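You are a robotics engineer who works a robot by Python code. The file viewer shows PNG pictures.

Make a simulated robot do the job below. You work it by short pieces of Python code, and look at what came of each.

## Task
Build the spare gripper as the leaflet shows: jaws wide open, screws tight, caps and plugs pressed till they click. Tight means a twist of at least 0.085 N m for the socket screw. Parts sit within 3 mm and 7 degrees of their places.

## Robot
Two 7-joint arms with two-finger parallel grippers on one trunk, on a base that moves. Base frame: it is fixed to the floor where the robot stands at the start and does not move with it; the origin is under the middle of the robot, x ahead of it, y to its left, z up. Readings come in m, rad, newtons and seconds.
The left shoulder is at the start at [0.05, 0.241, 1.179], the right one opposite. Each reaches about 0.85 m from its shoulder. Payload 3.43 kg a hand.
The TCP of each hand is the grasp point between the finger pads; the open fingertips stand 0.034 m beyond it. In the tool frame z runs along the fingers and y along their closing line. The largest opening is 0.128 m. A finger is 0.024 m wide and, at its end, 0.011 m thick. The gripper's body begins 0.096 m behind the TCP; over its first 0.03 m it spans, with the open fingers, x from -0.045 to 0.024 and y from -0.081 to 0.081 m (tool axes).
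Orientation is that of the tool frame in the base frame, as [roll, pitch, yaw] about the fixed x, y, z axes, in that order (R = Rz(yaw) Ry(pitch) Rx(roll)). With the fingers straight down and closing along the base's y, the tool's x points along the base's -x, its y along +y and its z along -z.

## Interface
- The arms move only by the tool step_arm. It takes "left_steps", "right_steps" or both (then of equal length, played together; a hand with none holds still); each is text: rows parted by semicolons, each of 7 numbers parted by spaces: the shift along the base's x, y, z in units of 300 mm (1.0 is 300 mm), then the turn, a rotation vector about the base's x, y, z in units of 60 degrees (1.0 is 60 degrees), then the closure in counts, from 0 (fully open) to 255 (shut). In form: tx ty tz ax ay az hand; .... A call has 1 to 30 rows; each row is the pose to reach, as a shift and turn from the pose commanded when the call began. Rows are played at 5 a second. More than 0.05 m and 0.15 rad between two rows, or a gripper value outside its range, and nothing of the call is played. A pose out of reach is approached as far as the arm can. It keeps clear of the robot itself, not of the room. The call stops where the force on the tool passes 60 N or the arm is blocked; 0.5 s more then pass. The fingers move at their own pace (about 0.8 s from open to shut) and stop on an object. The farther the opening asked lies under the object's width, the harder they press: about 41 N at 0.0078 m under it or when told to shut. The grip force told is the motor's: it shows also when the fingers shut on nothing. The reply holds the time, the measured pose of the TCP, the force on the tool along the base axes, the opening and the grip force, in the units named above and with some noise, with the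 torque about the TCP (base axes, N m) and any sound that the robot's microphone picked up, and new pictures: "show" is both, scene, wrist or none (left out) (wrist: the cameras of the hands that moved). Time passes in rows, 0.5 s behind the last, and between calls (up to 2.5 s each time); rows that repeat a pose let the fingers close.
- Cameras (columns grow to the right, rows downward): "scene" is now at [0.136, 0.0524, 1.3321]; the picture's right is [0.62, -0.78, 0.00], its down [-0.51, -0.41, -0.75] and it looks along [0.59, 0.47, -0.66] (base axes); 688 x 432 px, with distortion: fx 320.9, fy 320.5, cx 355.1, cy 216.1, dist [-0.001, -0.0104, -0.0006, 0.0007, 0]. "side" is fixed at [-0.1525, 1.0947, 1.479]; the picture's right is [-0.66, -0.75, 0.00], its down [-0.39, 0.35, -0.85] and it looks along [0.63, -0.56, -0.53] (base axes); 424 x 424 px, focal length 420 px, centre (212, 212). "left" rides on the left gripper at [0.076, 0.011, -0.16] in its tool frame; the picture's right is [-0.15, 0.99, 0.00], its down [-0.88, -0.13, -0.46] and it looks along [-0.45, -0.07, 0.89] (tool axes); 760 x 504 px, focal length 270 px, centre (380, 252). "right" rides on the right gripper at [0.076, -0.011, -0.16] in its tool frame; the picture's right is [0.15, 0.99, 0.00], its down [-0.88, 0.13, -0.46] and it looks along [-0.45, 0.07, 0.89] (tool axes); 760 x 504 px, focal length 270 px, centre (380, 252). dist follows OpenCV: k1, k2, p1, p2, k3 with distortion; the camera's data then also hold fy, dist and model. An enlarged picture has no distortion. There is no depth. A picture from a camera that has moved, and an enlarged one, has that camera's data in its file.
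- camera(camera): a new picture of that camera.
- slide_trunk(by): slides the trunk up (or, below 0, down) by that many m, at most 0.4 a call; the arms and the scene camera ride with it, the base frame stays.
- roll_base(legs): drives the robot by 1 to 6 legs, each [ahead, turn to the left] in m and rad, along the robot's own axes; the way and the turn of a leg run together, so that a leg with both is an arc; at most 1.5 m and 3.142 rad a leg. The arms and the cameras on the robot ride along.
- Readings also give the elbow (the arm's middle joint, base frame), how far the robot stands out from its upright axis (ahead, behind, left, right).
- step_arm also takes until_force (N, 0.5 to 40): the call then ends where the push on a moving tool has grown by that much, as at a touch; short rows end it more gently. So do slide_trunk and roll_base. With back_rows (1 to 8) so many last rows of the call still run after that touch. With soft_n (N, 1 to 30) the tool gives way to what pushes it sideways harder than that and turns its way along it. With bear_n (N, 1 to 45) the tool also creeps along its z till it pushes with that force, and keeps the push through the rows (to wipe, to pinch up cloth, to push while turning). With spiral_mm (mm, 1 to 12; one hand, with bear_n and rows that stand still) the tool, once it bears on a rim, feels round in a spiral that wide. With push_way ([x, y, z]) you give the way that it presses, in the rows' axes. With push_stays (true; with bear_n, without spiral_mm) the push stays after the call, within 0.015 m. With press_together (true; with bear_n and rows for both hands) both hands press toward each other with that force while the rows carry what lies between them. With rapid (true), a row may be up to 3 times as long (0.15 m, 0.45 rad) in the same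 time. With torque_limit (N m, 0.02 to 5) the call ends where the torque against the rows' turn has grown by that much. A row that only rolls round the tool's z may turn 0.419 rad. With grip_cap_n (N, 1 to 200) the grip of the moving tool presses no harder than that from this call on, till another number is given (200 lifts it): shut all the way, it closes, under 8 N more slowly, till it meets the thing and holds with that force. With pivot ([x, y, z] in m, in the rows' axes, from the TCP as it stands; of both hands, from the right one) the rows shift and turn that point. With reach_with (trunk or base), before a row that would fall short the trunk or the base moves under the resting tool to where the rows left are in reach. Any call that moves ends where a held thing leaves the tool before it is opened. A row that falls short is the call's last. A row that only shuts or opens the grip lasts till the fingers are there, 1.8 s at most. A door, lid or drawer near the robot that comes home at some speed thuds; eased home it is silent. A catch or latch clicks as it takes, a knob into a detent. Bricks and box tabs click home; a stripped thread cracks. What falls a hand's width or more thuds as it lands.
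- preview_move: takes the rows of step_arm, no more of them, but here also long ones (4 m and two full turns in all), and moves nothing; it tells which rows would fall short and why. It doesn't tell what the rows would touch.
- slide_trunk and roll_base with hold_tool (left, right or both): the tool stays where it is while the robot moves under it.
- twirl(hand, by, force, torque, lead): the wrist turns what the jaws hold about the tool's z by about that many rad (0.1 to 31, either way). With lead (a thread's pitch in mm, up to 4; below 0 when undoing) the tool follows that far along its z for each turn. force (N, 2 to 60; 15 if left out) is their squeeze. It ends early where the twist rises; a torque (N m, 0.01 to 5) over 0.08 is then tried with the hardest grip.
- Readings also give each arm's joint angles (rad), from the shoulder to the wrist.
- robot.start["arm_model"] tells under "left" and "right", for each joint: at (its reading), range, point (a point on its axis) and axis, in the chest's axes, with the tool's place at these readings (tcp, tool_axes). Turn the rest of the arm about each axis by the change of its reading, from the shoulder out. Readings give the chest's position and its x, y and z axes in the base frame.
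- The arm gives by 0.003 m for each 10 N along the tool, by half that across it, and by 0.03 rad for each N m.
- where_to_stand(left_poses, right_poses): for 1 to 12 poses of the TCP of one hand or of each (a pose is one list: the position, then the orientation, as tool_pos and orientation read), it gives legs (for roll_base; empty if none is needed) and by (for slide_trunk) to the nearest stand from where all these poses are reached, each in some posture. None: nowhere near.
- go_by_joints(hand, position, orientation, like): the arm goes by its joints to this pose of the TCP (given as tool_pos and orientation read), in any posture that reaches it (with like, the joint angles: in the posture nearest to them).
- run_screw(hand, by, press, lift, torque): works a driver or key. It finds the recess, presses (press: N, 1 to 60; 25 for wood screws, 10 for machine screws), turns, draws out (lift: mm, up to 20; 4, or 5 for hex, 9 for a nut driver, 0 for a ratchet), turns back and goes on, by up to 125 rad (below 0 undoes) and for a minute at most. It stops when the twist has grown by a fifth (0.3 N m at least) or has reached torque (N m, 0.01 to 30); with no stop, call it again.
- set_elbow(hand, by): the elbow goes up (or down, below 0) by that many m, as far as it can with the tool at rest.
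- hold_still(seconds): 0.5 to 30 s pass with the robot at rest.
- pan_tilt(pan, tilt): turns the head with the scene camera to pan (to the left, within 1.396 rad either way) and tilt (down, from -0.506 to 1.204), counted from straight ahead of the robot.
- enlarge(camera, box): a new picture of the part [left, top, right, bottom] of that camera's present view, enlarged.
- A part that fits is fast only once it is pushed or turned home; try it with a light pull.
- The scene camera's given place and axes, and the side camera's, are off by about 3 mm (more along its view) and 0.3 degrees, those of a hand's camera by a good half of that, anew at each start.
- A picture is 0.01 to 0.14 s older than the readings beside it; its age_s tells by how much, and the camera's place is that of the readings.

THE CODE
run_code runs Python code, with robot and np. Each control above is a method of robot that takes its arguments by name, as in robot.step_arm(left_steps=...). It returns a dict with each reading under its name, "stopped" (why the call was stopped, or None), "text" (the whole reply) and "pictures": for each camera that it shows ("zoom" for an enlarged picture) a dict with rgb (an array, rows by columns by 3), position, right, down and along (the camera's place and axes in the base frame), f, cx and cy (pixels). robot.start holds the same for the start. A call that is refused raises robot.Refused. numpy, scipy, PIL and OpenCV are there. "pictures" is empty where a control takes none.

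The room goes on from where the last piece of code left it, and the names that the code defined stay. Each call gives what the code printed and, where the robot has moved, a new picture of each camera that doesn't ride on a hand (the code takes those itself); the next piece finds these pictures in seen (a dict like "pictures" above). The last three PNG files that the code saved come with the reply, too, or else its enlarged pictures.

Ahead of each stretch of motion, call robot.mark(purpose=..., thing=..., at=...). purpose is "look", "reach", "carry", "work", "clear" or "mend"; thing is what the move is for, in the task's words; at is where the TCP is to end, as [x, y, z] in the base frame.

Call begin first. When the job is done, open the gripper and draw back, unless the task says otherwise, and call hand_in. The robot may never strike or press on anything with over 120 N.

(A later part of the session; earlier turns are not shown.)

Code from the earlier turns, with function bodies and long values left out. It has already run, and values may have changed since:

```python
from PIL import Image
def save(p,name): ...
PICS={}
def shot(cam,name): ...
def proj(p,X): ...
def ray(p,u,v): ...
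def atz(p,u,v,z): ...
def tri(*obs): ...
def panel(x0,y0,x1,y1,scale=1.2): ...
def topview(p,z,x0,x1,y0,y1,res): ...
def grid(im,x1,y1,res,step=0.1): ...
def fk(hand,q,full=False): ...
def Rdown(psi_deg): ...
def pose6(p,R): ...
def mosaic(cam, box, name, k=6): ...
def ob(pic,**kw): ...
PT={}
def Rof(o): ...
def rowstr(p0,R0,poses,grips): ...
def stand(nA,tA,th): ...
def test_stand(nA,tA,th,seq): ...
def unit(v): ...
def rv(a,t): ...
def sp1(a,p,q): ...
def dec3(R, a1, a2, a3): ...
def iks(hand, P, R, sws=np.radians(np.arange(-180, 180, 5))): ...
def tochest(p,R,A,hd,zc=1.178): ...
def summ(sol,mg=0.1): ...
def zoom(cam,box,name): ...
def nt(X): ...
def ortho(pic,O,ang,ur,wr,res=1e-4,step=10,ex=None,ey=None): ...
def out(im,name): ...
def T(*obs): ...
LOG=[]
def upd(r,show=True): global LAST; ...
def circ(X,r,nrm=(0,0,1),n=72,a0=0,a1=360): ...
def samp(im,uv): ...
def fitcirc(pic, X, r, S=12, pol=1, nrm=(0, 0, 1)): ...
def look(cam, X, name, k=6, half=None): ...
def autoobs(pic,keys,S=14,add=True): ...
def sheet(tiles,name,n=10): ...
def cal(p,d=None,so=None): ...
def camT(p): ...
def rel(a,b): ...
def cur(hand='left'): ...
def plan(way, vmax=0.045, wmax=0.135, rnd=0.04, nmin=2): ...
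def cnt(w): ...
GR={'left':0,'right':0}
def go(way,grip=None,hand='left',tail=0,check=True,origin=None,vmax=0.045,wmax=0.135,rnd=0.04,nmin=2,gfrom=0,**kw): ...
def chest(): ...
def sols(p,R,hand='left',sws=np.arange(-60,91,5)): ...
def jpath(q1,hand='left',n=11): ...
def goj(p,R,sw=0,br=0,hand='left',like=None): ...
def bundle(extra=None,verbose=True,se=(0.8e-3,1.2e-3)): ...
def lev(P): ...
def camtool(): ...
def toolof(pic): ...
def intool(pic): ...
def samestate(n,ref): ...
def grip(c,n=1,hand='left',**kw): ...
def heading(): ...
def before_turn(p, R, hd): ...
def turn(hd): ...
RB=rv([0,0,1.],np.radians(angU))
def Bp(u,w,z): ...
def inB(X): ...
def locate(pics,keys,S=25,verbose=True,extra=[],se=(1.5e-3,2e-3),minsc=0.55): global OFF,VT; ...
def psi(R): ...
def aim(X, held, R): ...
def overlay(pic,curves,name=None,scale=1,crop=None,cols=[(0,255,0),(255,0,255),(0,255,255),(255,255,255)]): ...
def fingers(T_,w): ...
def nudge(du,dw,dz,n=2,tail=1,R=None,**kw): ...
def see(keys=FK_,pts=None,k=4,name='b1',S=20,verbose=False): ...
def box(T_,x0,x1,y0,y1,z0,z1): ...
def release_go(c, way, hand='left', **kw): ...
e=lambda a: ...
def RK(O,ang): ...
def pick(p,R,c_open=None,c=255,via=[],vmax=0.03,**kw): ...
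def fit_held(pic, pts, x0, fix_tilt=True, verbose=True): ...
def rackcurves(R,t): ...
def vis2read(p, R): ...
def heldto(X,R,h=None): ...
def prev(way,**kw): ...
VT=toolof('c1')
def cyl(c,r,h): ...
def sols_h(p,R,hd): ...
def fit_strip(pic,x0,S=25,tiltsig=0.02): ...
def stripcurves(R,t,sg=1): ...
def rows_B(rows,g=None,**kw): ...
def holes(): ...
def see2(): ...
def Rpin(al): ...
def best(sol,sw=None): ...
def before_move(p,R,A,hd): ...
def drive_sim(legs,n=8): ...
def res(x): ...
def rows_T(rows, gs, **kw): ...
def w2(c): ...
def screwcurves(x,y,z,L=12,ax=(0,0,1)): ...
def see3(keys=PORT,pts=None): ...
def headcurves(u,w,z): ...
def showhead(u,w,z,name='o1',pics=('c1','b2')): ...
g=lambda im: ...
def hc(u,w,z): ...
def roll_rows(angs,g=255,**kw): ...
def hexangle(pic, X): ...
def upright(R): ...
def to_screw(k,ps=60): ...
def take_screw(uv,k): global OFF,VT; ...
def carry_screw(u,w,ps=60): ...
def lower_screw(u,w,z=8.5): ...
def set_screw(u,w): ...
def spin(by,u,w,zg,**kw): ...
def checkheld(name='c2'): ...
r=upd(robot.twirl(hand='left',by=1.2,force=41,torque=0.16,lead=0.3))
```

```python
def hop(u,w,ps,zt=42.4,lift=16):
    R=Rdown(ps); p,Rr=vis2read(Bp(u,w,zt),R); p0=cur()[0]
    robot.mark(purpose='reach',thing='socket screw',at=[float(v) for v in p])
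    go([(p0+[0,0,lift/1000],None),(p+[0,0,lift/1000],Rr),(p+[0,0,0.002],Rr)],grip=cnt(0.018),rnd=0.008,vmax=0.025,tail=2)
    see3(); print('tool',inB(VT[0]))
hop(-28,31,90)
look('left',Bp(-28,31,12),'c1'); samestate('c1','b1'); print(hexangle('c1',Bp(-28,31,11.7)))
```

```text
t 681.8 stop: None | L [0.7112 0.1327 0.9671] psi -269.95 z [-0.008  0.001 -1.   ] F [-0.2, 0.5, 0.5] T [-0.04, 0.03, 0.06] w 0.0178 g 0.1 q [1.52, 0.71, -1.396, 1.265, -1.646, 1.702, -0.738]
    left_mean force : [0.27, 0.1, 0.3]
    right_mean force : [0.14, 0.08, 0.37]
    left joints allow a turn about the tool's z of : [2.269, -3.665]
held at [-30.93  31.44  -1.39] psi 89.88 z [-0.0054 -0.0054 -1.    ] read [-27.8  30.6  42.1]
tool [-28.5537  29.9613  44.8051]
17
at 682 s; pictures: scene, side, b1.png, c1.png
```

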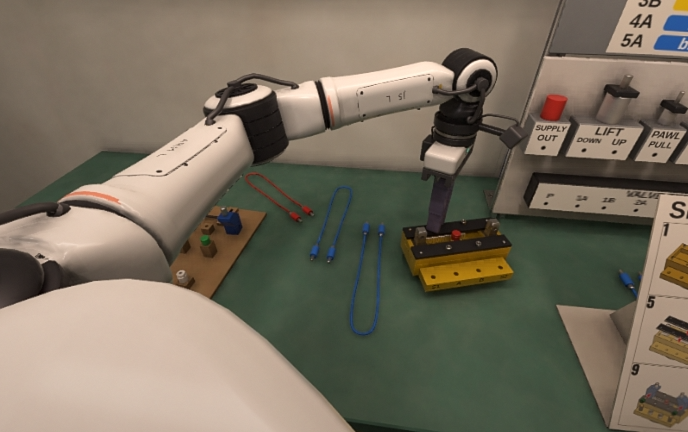

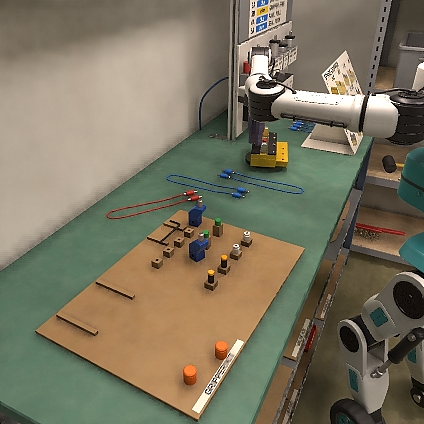

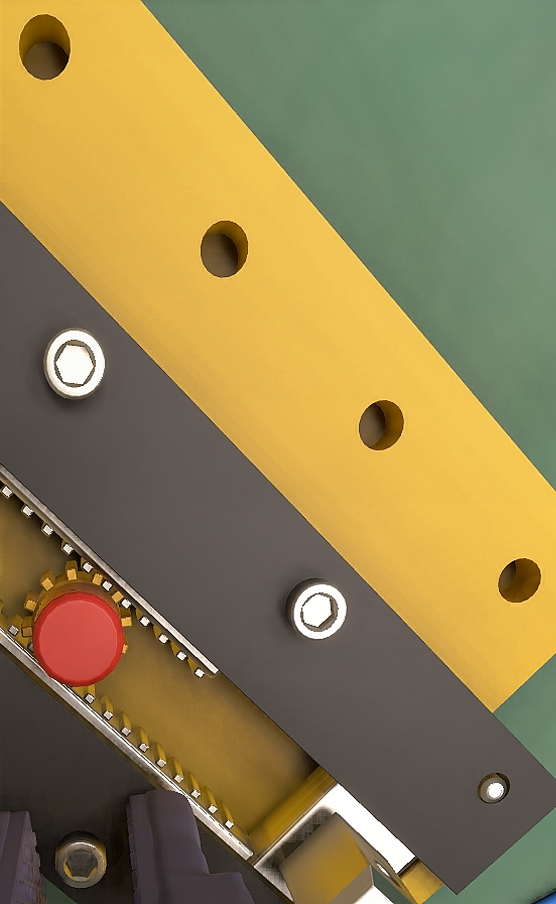

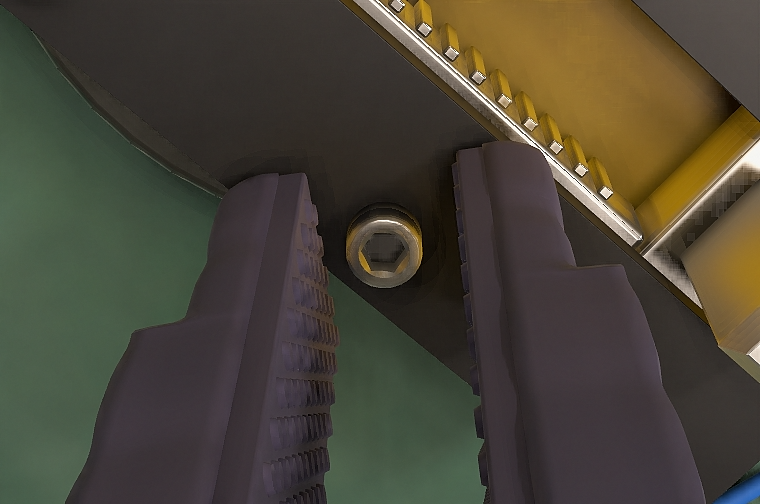

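```python
def grab_head(u,w,zt=42.4):
    d=np.array([u,w,zt])-inB(VT[0]); d[:2]*=0.85
    s='; '.join(' '.join('%.5f'%v for v in RB@d/300)+' 0 0 0 %d'%g_ for g_ in (GR['left'],255)); GR['left']=255
    return upd(robot.step_arm(left_steps=s))
robot.mark(purpose='work',thing='socket screw',at=[float(v) for v in cur()[0]-[0,0,0.002]])
grab_head(-28,31); see3(); print(inB(VT[0]))
def push_turn(angs):
    z=cur()[1][:,2]; s='; '.join('0 0 0 '+' '.join('%.5f'%v for v in z*a/np.radians(60))+' 255' for a in angs)
    r=upd(robot.step_arm(left_steps=s),show=False)
    look('left',Bp(UW[0],UW[1],12),'c1'); locate('c1',[],verbose=False,extra=[('c1',Bp(UW[0],UW[1],12),proj(cal('c1'),Bp(UW[0],UW[1],12)),'x')])
    print(r['t'],'psi %.1f'%psi(cur()[1]),'T',r['left_torque'],'F',r['left_force'],'w',r['left_width'])
    return r['left_torque'][2]
UW=(-28,31); Ts=[]
Ts.append(push_turn([0.2,0.4,0.6]))
for i in range(3): Ts.append(push_turn([0.1,0.2]))
```

```text
t 682.7 stop: None | L [0.7121 0.1332 0.9637] psi -269.95 z [-0.009  0.003 -1.   ] F [0.3, 0.2, 1.1] T [0.02, 0.08, 0.01] w 0.0084 g 40.8 q [1.517, 0.705, -1.398, 1.257, -1.649, 1.696, -0.744]
    left joints allow a turn about the tool's z of : [2.269, -3.665]
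held at [-29.92  32.19  -4.6 ] psi 89.86 z [-0.0052 -0.0061 -1.    ] read [-27.6  31.7  38.7]
[-27.5472  30.743   41.5956]
683.7 psi 55.8 T [-0.09, 0.0, 0.06] F [-2.0, -0.7, 1.2] w 0.0084
684.4 psi 44.3 T [-0.03, 0.03, 0.08] F [-3.8, 1.2, -0.1] w 0.0084
685.1 psi 33.0 T [-0.02, 0.02, 0.08] F [-2.8, -0.7, -0.2] w 0.0084
685.8 psi 21.5 T [0.04, 0.03, 0.11] F [-1.3, 1.5, 3.1] w 0.0084
at 686 s; pictures: scene, side, b1.png, c1.png
```

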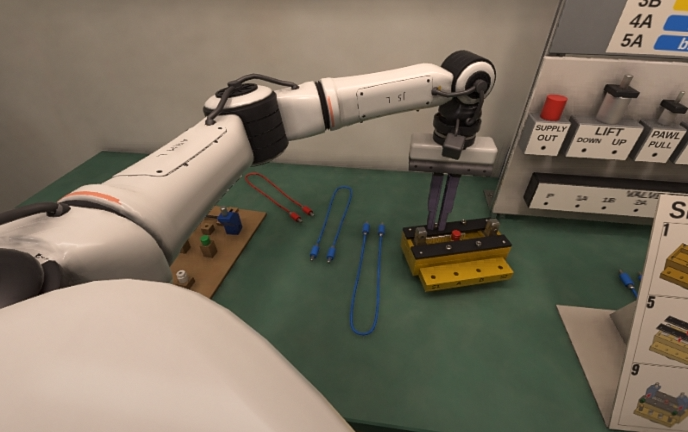

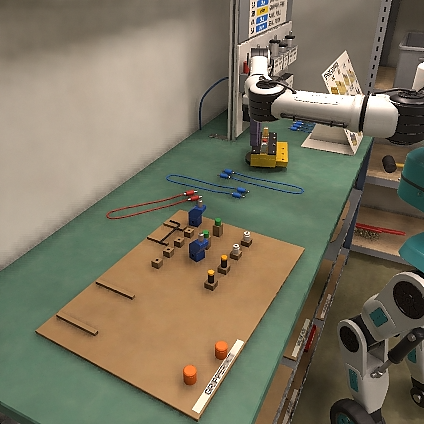

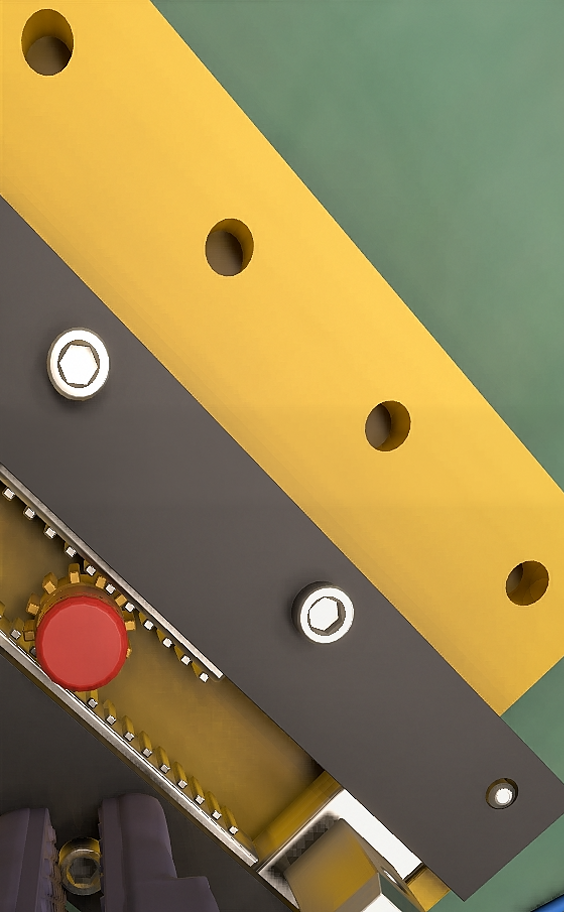

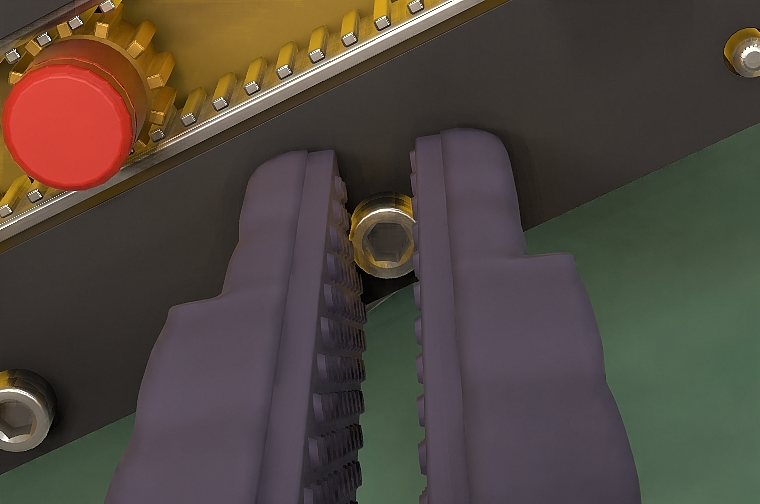

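```python
see3(); look('left',Bp(-28,31,12),'c1'); samestate('c1','b1'); print(inB(VT[0]),hexangle('c1',Bp(-28,31,11.7)))
look('left',Bp(28,31,12),'c3'); samestate('c3','b1'); print('BR',hexangle('c3',Bp(28,31,11.7)))
look('left',Bp(-28,-31,12),'c4'); samestate('c4','b1'); print('FL',hexangle('c4',Bp(-28,-31,11.7)))
look('left',Bp(28,-31,12),'c5'); samestate('c5','b1'); print('FR',hexangle('c5',Bp(27.9,-31,11.7)))
out(np.hstack([ortho(n,Bp(u,w,11.8),0,(-7,7),(-7,7),res=4e-5,step=0) for n,u,w in (('c1',-28,31),('c3',28,31),('c4',-28,-31),('c5',28,-31))]),'o1')
Tz=np.array([l['right_torque'] for l in LOG[-60:]]); print('noise',Tz.std(0),Tz.mean(0))
Tz=np.array([l['left_torque'] for l in LOG if l['left_grip_force']<1]); print('left free',Tz.std(0),Tz.mean(0),len(Tz))
```

```text
held at [-27.44  33.3   -4.98] psi 21.49 z [-0.0027 -0.0123 -0.9999] read [-27.6  32.1  38.6]
[-28.139   31.2466  41.2458] 9
BR 31
FL 9
FR 17
noise [0.019  0.02   0.0223] [-0.0007 -0.0013  0.0002]
left free [0.0219 0.0216 0.0217] [ 0.0043  0.0006 -0.0057] 35
at 686 s; pictures: c4.png, c5.png, o1.png
```

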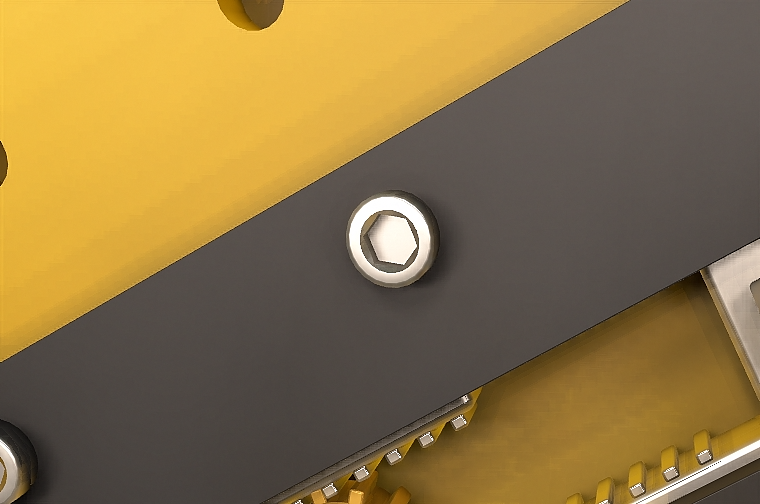

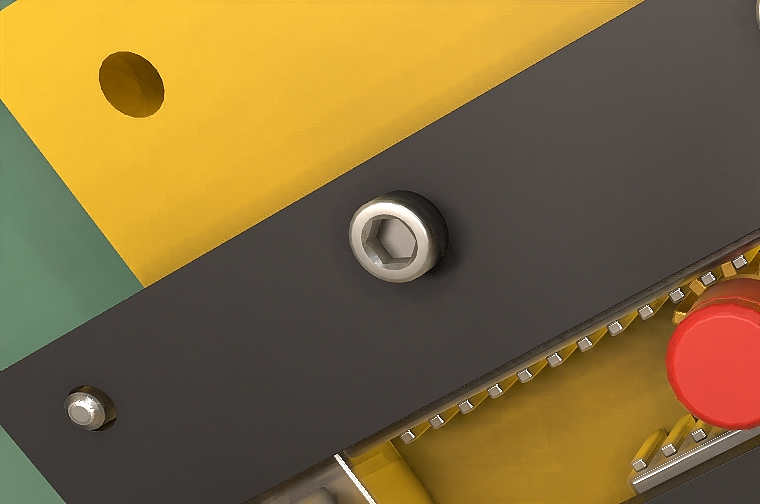

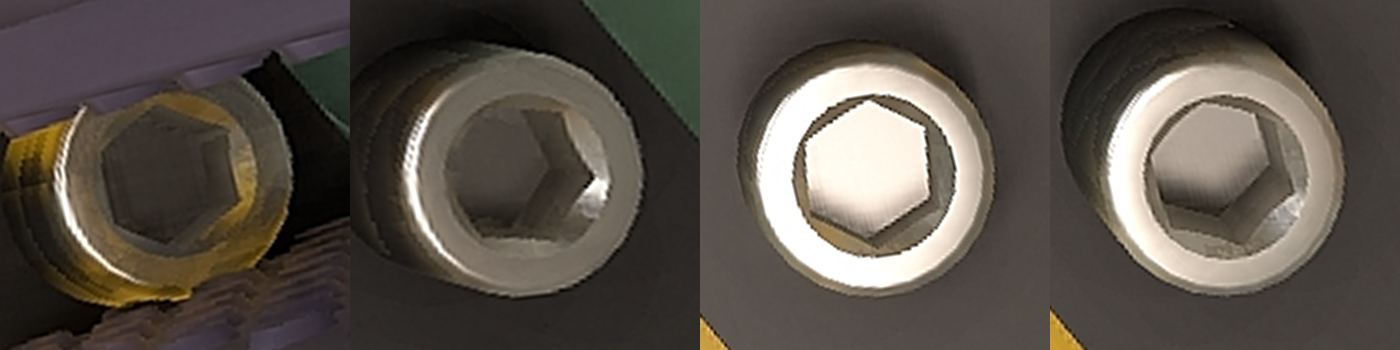

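```python
push_turn([0.09,0.18,0.27,0.36])
see3(); look('left',Bp(-28,31,12),'c3'); samestate('c3','b1'); print(inB(VT[0]),hexangle('c3',Bp(-28,31,11.7)))
out(np.hstack([ortho(n,Bp(u,w,11.8),0,(-7,7),(-7,7),res=3e-5,step=0) for n,u,w in (('c3',-28,31),)]+[np.array(Image.open('o1.png').crop((0,0,350,350)).resize((467,467)))]),'o2')
```

```text
687.5 psi 0.8 T [-0.02, -0.09, 0.04] F [-0.9, -0.4, -5.0] w 0.0085
held at [-26.61  32.94  -5.06] psi 0.60 z [-0.0034 -0.0087 -1.    ] read [-27.5  32.   38.5]
[-28.1626  31.1866  41.1638] 38
at 688 s; pictures: scene, side, b1.png, c3.png, o2.png
```

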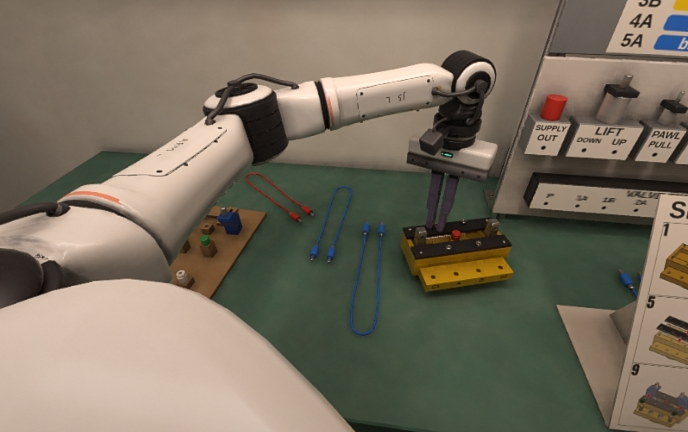

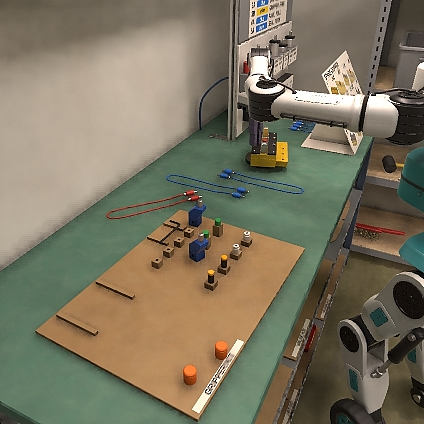

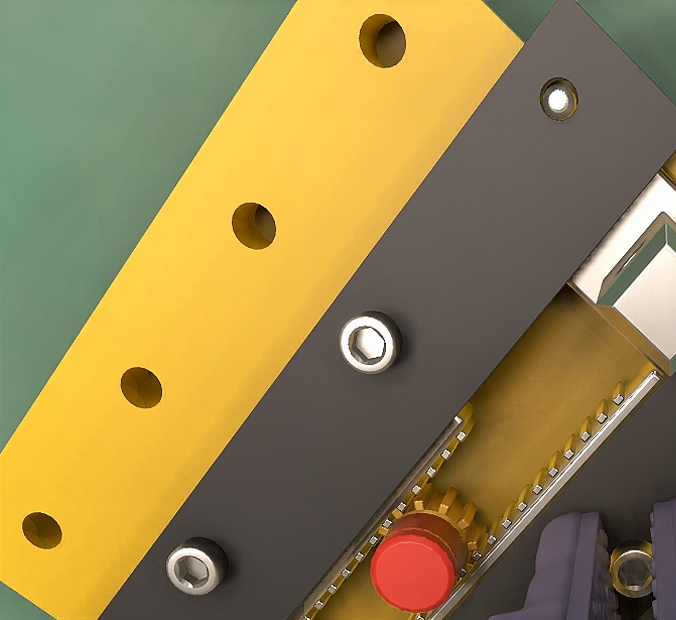

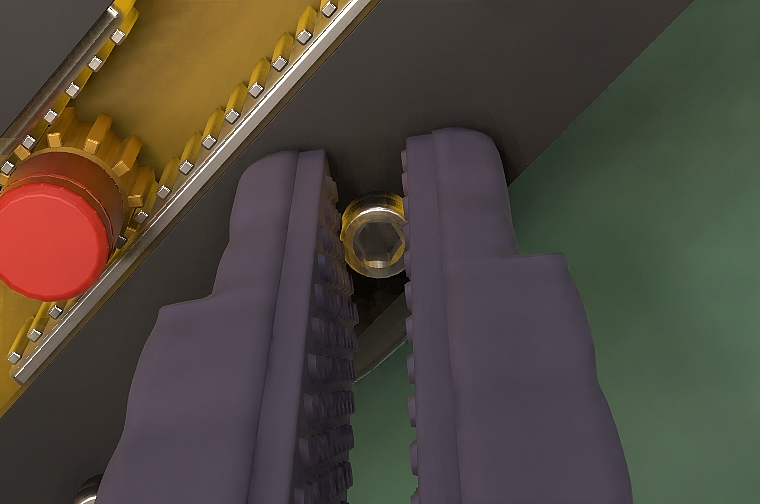

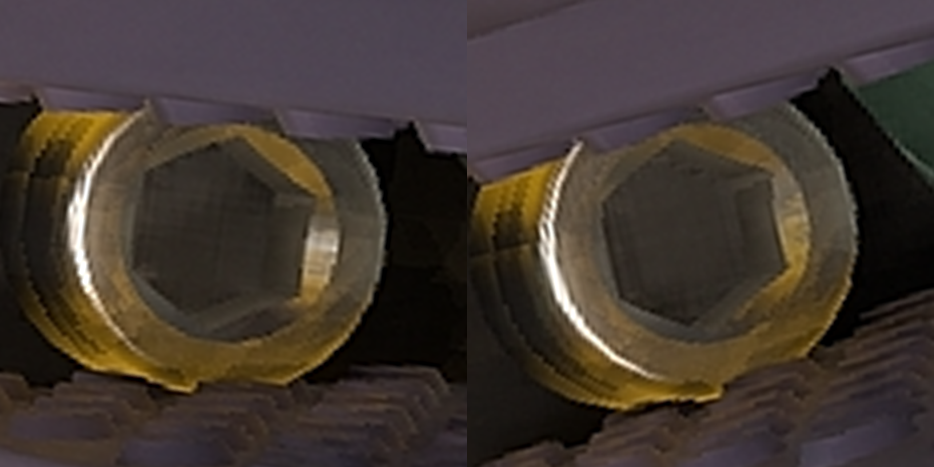

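```python
def tighten(by,tq,u,w,lead=0.2):
    robot.mark(purpose='work',thing='socket screw',at=[float(v) for v in cur()[0]])
    r=upd(robot.twirl(hand='left',by=by,force=41,torque=tq,lead=lead)); GR['left']=cnt(r['left_width'])
    see3(); look('left',Bp(u,w,12),'c1'); samestate('c1','b1'); print(inB(VT[0]), hexangle('c1',Bp(u,w,11.7)))
    look('scene',Bp(0,0,10),'b2')
    out(np.hstack([ortho('c1',Bp(u,w,11.8),0,(-7,7),(-7,7),res=14e-3/600,step=0)[:600],overlay('c1',headcurves(u,w,12.0),scale=5,crop=(Bp(u,w,9),60,60))]),'o1')
    return r
r=tighten(4.0,0.13,-28,31,lead=0.05)
```

```text
t 721.0 stop: the twist at the wrist rose to the torque asked for | L [0.7122 0.1332 0.9658] psi -232.09 z [-0.004 -0.013 -1.   ] F [0.3, -0.7, -0.4] T [0.04, 0.01, -0.01] w 0.0167 g 0.0 q [1.459, 0.709, -1.297, 1.269, -1.703, 1.73, -0.089]
    left_mean force : [0.2, -0.1, -0.15]
    right_mean force : [0.12, 0.05, 0.12]
    fingers rolled : 3.543
    strokes : 4
held at [-30.29  30.76  -3.63] psi 127.69 z [ 0.0114 -0.0115 -0.9999] read [-27.5  31.7  40.8]
[-28.0772  31.2359  42.6008] 50
at 721 s; pictures: scene, side, c1.png, b2.png, o1.png
```

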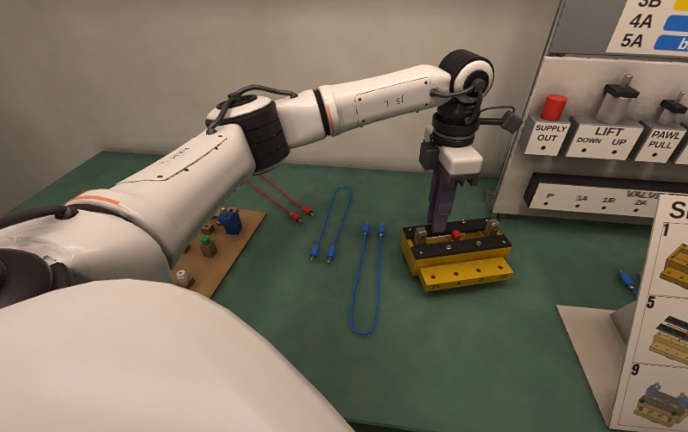

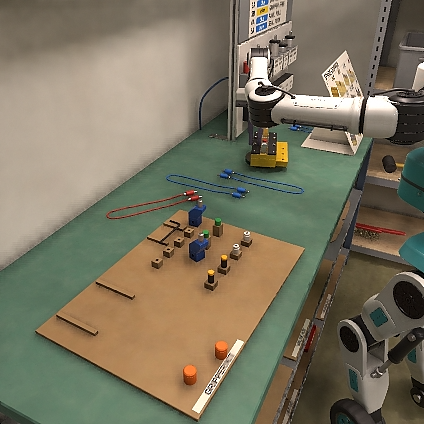

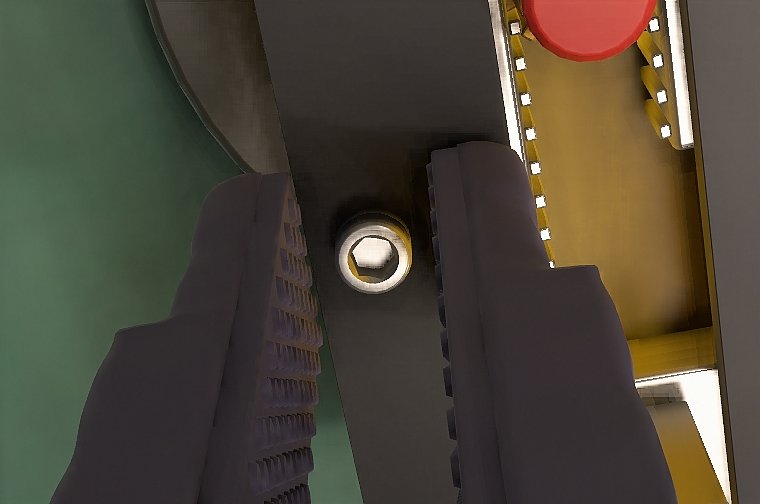

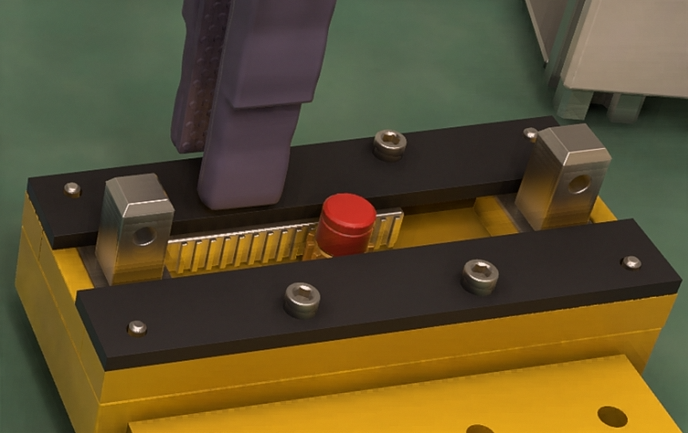

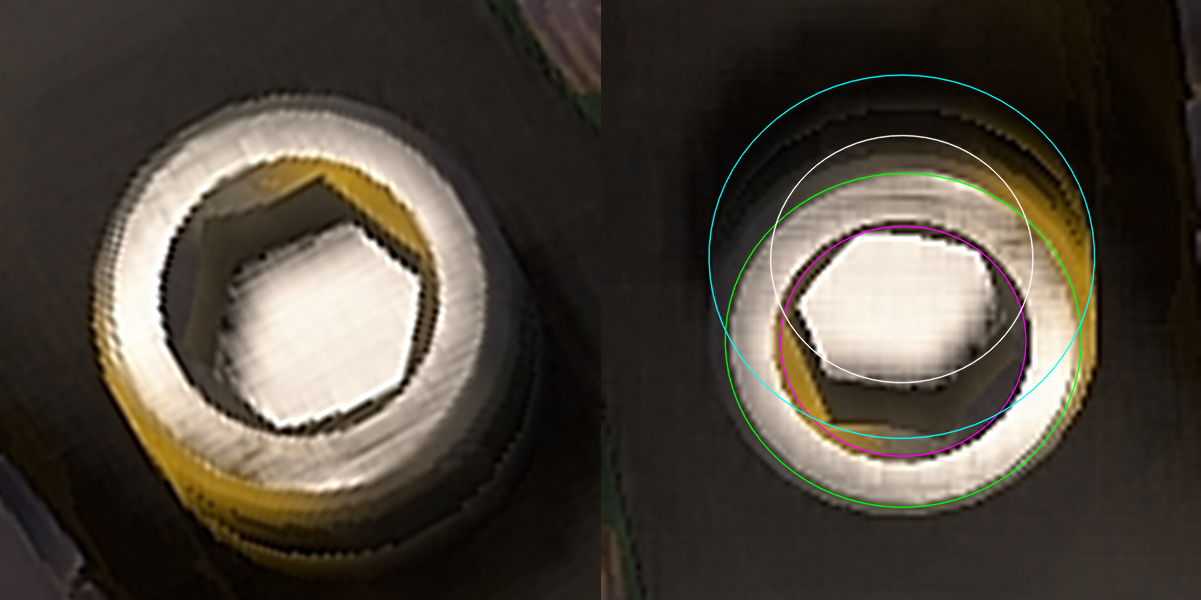

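```python
PICS['h0']=dict(PICS['c1'])
robot.mark(purpose='work',thing='socket screw',at=[float(v) for v in cur()[0]])
grab_head(-28,31,42.2)
Ts=[]; 
z=cur()[1][:,2]
for i in range(9):
    r=upd(robot.step_arm(left_steps='0 0 0 '+' '.join('%.5f'%v for v in z*0.05/np.radians(60))+' 255'),show=False)
    Ts.append(r['left_torque'][2]); print(r['t'],'%.1f'%psi(cur()[1]),r['left_torque'],r['left_force'],r['left_width'],r['left_joint angles'][6])
print(np.mean(Ts[1:]))
see3(); look('left',Bp(-28,31,12),'c1'); samestate('c1','b1'); print(inB(VT[0]), hexangle('c1',Bp(-28,31,11.7)))
out(np.hstack([ortho(n,Bp(-28,31,11.8),0,(-7,7),(-7,7),res=3e-5,step=0) for n in ('h0','c1')]),'o1')
```

```text
t 721.7 stop: None | L [0.7122 0.1332 0.9658] psi -231.97 z [-0.004 -0.013 -1.   ] F [-0.9, -0.5, 0.6] T [0.01, -0.02, 0.04] w 0.0086 g 41.0 q [1.459, 0.709, -1.297, 1.269, -1.702, 1.73, -0.087]
    left joints allow a turn about the tool's z of : [2.793, -3.142]
722.2 125.4 [0.01, 0.03, 0.14] [0.2, 0.0, 2.0] 0.0087 -0.133
722.7 122.6 [0.02, -0.01, 0.13] [0.5, -0.2, 2.3] 0.0087 -0.182
723.1 119.7 [-0.04, -0.05, 0.13] [1.3, -1.9, 1.1] 0.0088 -0.23
723.5 116.7 [0.01, -0.02, 0.13] [0.8, -0.5, 2.0] 0.0088 -0.281
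723.9 113.9 [0.01, 0.03, 0.09] [0.5, -0.5, -0.1] 0.0088 -0.33
724.3 111.0 [0.02, 0.01, 0.08] [-0.1, 0.3, 1.3] 0.0087 -0.382
724.7 108.0 [0.02, -0.01, 0.04] [1.0, 2.4, 0.4] 0.0087 -0.429
725.1 105.0 [0.06, -0.07, 0.06] [2.5, 1.9, 0.6] 0.0087 -0.48
725.5 102.2 [0.03, -0.04, 0.02] [3.5, 2.4, 0.1] 0.0087 -0.532
0.08499999999999999
held at [-30.3   31.95  -3.64] psi 102.02 z [ 0.0077 -0.0085 -0.9999] read [-27.5  30.7  41. ]
[-28.2052  31.0985  42.5906] 46
at 726 s; pictures: scene, side, b1.png, c1.png, o1.png
```

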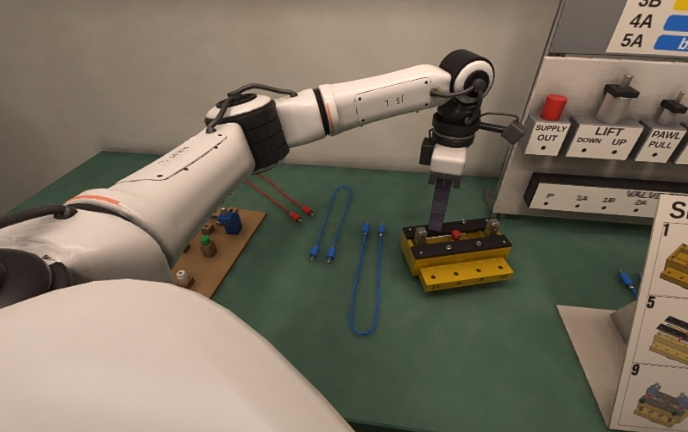

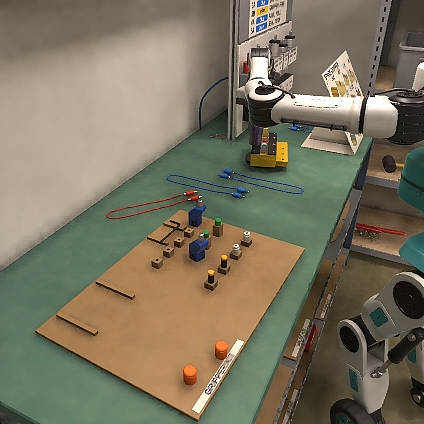

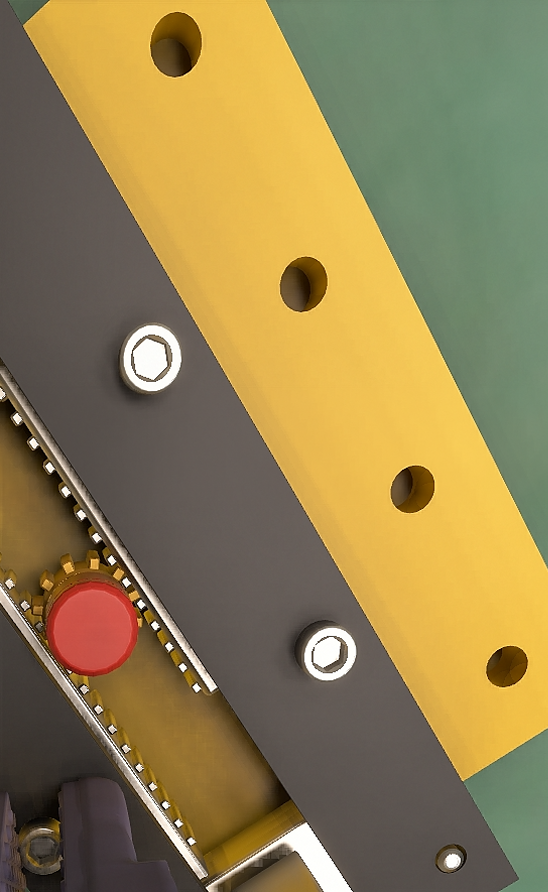

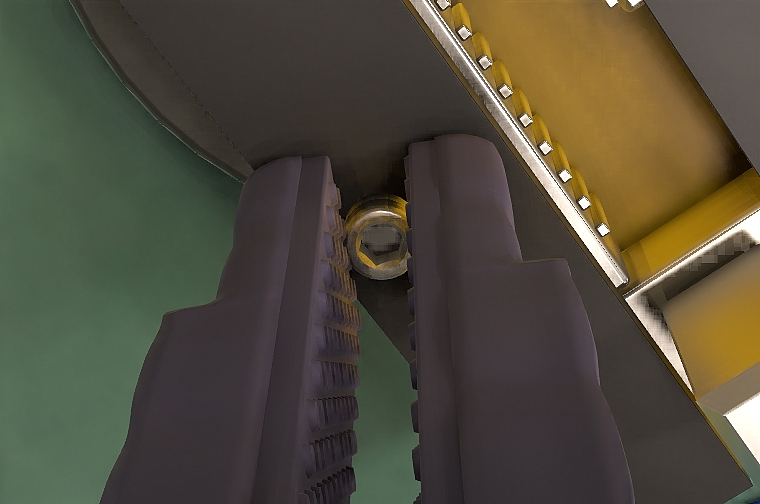

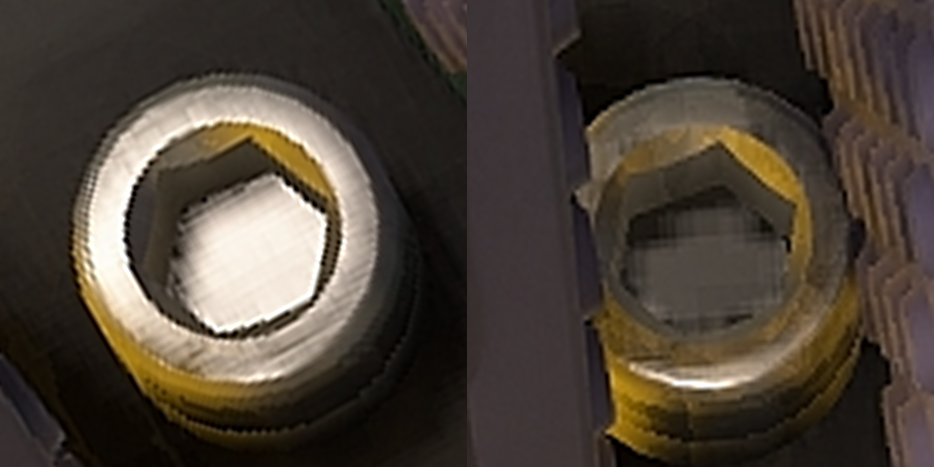

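```python
def hop(u,w,ps,zt=42.4,lift=16):
    R=Rdown(ps); p,Rr=vis2read(Bp(u,w,zt),R); p0=cur()[0]
    robot.mark(purpose='reach',thing='socket screw',at=[float(v) for v in p])
    w_=[(p0,cur()[1]),(p0+[0,0,lift/1000],cur()[1]),(p+[0,0,lift/1000],Rr),(p+[0,0,0.002],Rr)]
    rows,wi=plan(w_,0.025,0.135,0.008); c=cnt(0.018)
    rows=([(p0,cur()[1])] if GR['left']==255 else [])+rows+[rows[-1]]
    upd(robot.step_arm(left_steps=rowstr(p0,cur()[1],rows,[c]*len(rows)))); GR['left']=c
    see3(); print('tool',inB(VT[0]))
X=T(('b1',*proj(cal('b1'),Bp(0,0,20))),('b2',346,211)) if 0 else None
look('scene',Bp(0,0,10),'b2')
out(overlay('b2',[circ(Bp(0,0,z),0.0075,a1=359.9) for z in (10,15,20)],scale=5,crop=(Bp(0,0,10),60,60)),'o1')
```

```text
at 726 s; pictures: b2.png, o1.png
```

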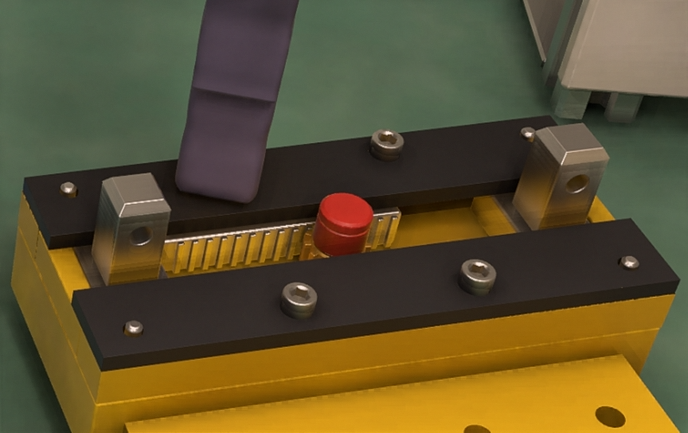

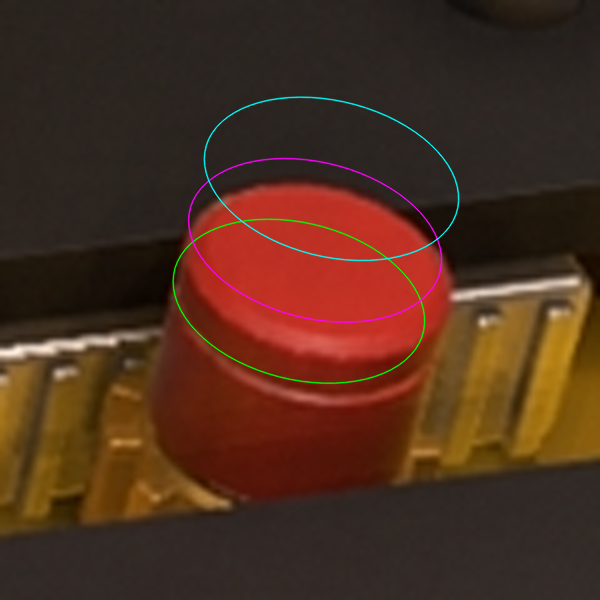

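```python
hop(27.9,-31,122,lift=18)
d=np.array([27.9,-31,42.4])-inB(VT[0])
if np.hypot(d[0],d[1])<2.5:
    robot.mark(purpose='work',thing='socket screw',at=[float(v) for v in cur()[0]+RB@d/1000])
    grab_head(27.9,-31,42.5)
    r=tighten(5.0,0.125,27.9,-31,lead=0.1)
```

```text
t 728.1 stop: None | L [0.6994 0.0502 0.9661] psi -237.87 z [-0.005  0.    -1.   ] F [1.0, 0.8, -0.3] T [0.0, -0.01, -0.02] w 0.0175 g 0.0 q [1.478, 0.513, -1.316, 1.203, -1.719, 1.738, -0.061]
    left joints allow a turn about the tool's z of : [2.793, -3.142]
held at [ 24.13 -30.93  -3.  ] psi 121.93 z [ 0.0001 -0.004  -1.    ] read [ 27.9 -31.4  41.1]
tool [ 26.8493 -31.0788  43.2061]
t 729.0 stop: None | L [0.7011 0.0504 0.9653] psi -237.87 z [-0.003 -0.001 -1.   ] F [0.3, 1.0, -0.6] T [0.01, -0.03, 0.02] w 0.0088 g 40.3 q [1.478, 0.511, -1.318, 1.199, -1.721, 1.735, -0.061]
    left joints allow a turn about the tool's z of : [2.793, -3.142]
t 755.5 stop: the twist at the wrist rose to the torque asked for | L [0.7012 0.0505 0.965 ] psi -259.58 z [-0.004 -0.004 -1.   ] F [-1.0, 0.3, -0.3] T [0.0, 0.0, -0.03] w 0.0155 g 0.1 q [1.489, 0.517, -1.339, 1.203, -1.703, 1.721, -0.438]
    left_mean force : [-0.04, 0.17, 0.11]
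    right_mean force : [0.0, -0.17, -0.12]
    fingers rolled : 3.229
    strokes : 4
held at [ 25.71 -29.98  -4.19] psi 100.21 z [ 0.0036 -0.0053 -1.    ] read [ 28.8 -29.8  40. ]
[ 27.9537 -31.0577  42.0197] 32
at 756 s; pictures: scene, side, c1.png, b2.png, o1.png
```

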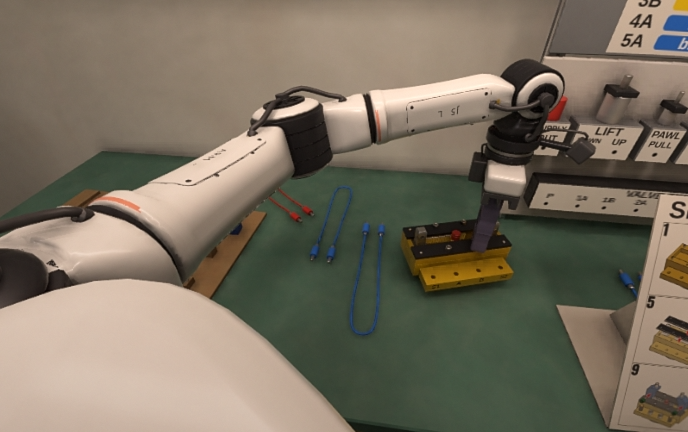

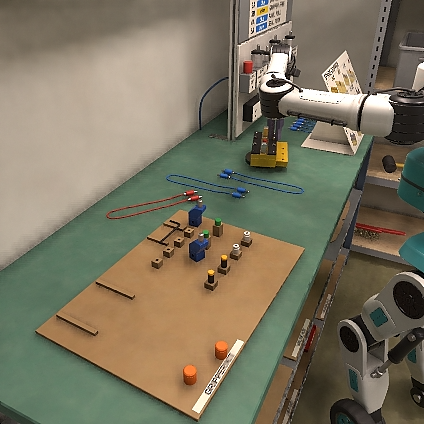

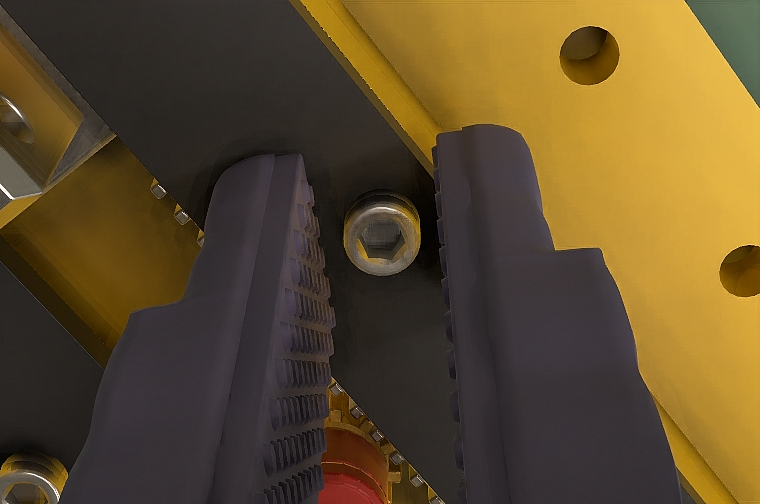

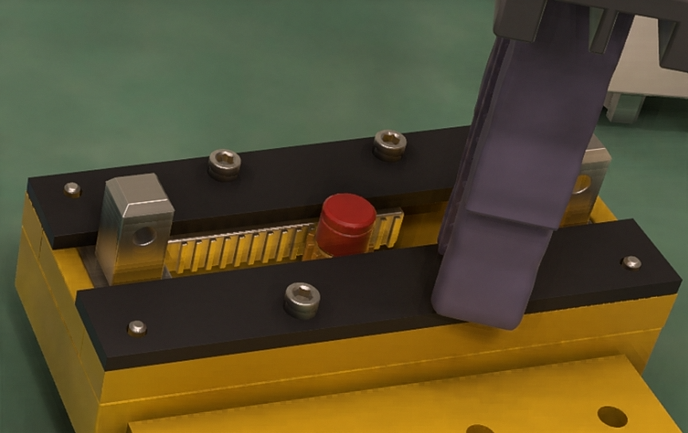

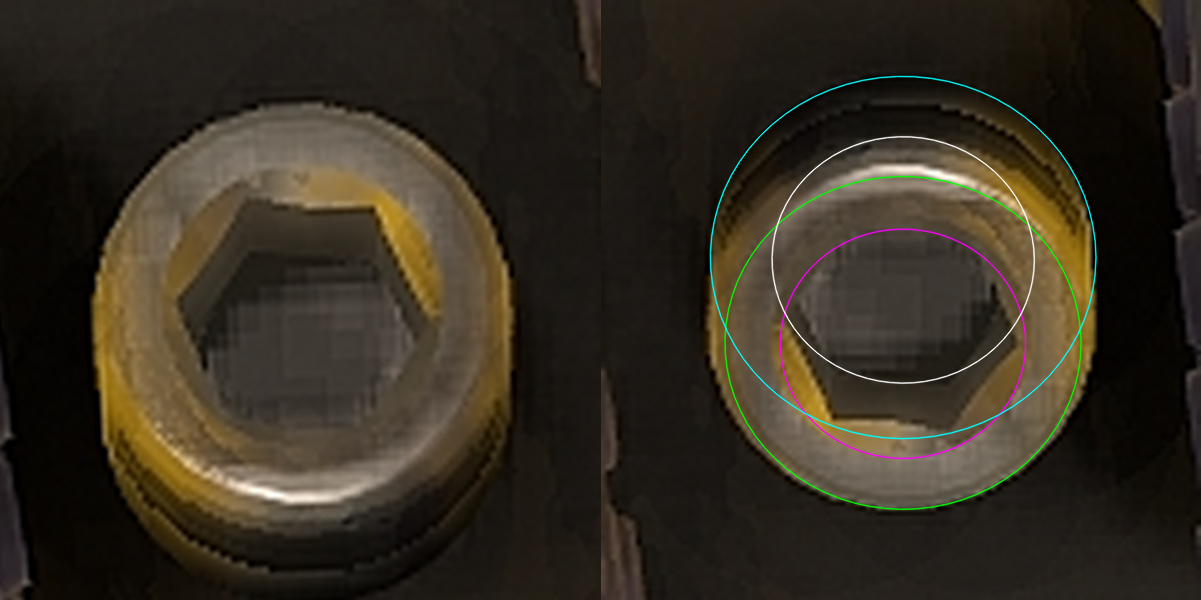

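```python
hop(-28,-31,100,lift=14)
look('left',Bp(-28,-31,12),'h0'); samestate('h0','b1')
d=np.array([-28,-31,42.4])-inB(VT[0])
assert np.hypot(d[0],d[1])<2.5
robot.mark(purpose='work',thing='socket screw',at=[float(v) for v in cur()[0]+RB@d/1000])
grab_head(-28,-31,42.5)
Ts=[]; z=cur()[1][:,2]
for i in range(22):
    r=upd(robot.step_arm(left_steps='0 0 0 '+' '.join('%.5f'%v for v in z*0.06/np.radians(60))+' 255'),show=False)
    Ts.append(r['left_torque'][2]); print(r['t'],'%.1f'%psi(cur()[1]),r['left_torque'],r['left_force'],r['left_width'])
    if len(Ts)>=3 and np.mean(Ts[-3:])>=0.12: break
see3(); look('left',Bp(-28,-31,12),'c1'); samestate('c1','b1'); print(inB(VT[0]))
out(np.hstack([ortho(n,Bp(-28,-31,11.8),0,(-7,7),(-7,7),res=3e-5,step=0) for n in ('h0','c1')]),'o1')
```

```text
t 756.9 stop: None | L [0.6638 0.0946 0.9677] psi -259.53 z [-0.004  0.003 -1.   ] F [-0.3, -0.3, 0.6] T [0.03, 0.0, 0.01] w 0.018 g 0.1 q [1.461, 0.705, -1.318, 1.473, -1.674, 1.745, -0.356]
    left joints allow a turn about the tool's z of : [2.618, -3.316]
held at [-30.83 -28.83  -1.51] psi 100.21 z [-0.0006 -0.0014 -1.    ] read [-29.  -30.2  42.7]
tool [-28.3938 -30.0841  44.6915]
t 757.8 stop: None | L [0.6655 0.0931 0.9654] psi -259.64 z [-0.001  0.003 -1.   ] F [0.0, -0.2, -0.5] T [0.02, -0.04, -0.08] w 0.0075 g 41.0 q [1.459, 0.702, -1.319, 1.475, -1.676, 1.744, -0.356]
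    left joints allow a turn about the tool's z of : [2.618, -3.316]
758.5 96.7 [0.02, 0.0, -0.01] [-0.4, 0.8, 2.5] 0.0075
758.9 93.9 [-0.02, -0.05, 0.08] [0.6, -0.2, 3.3] 0.0075
759.3 90.5 [0.04, 0.0, 0.15] [2.7, 0.7, 2.3] 0.0075
759.9 87.0 [-0.02, -0.08, 0.12] [3.3, -0.4, 2.6] 0.0079
760.4 83.9 [0.01, -0.09, 0.24] [1.6, 0.6, 3.5] 0.0079
held at [-29.67 -29.45  -2.54] psi 83.64 z [-0.002   0.0043 -1.    ] read [-26.7 -30.   40.3]
[-27.6473 -31.6028  43.6427]
at 760 s; pictures: scene, side, b1.png, c1.png, o1.png
```

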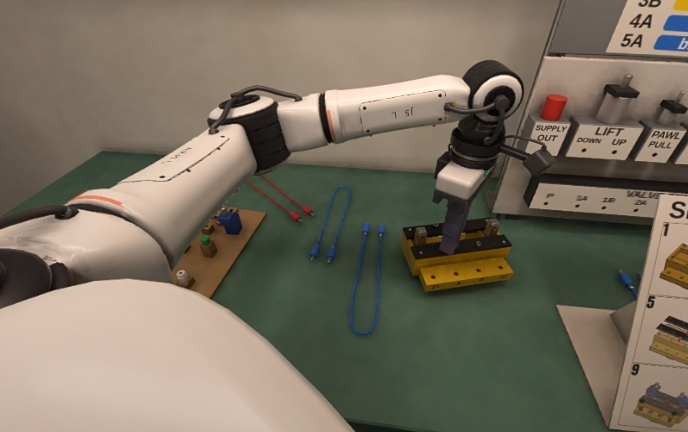

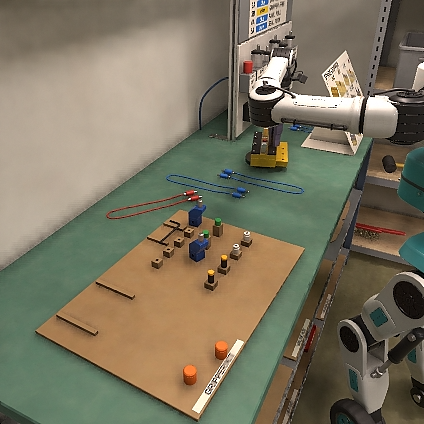

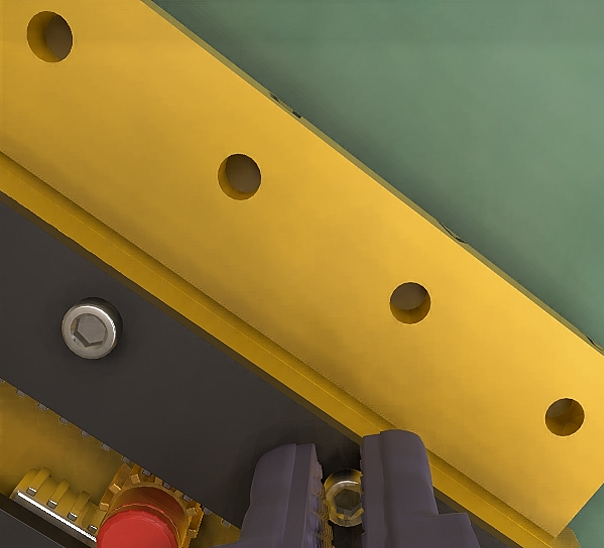

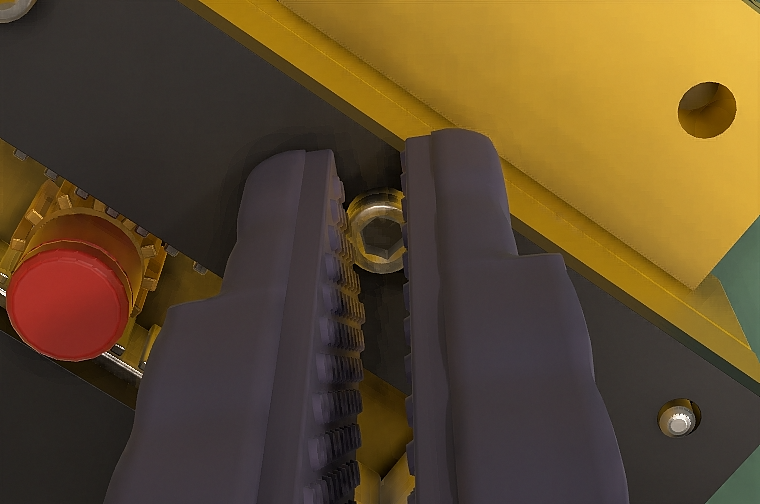

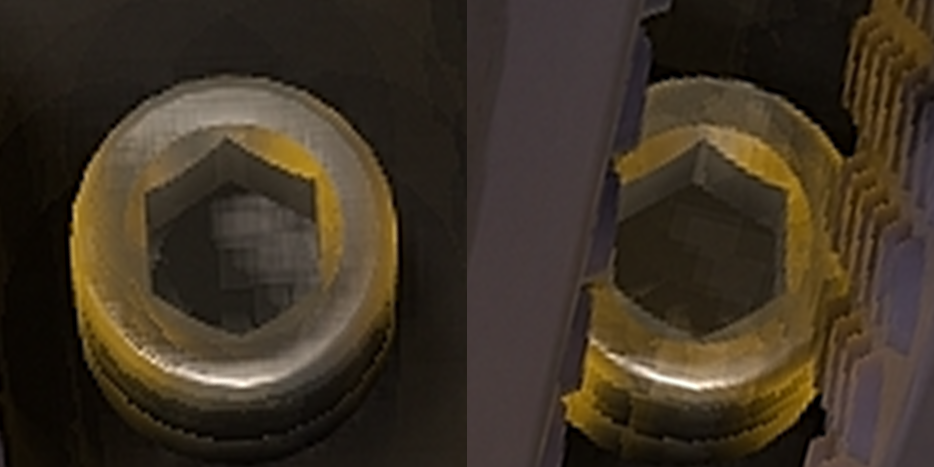

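```python
look('scene',(PT['sens1']+PT['sens2'])/2-[0,0,0.015],'k1'); look('scene',(PT['fit1']+PT['fit2'])/2-[0,0,0.012],'k2'); look('side',(PT['sens2']+PT['fit1'])/2-[0,0,0.012],'k3',k=5)
print([k for k in PICS if 'leaf' in k])
```

```text
['leaf', 'leafA', 'leafB', 's_leaf']
at 760 s; pictures: k1.png, k2.png, k3.png
```

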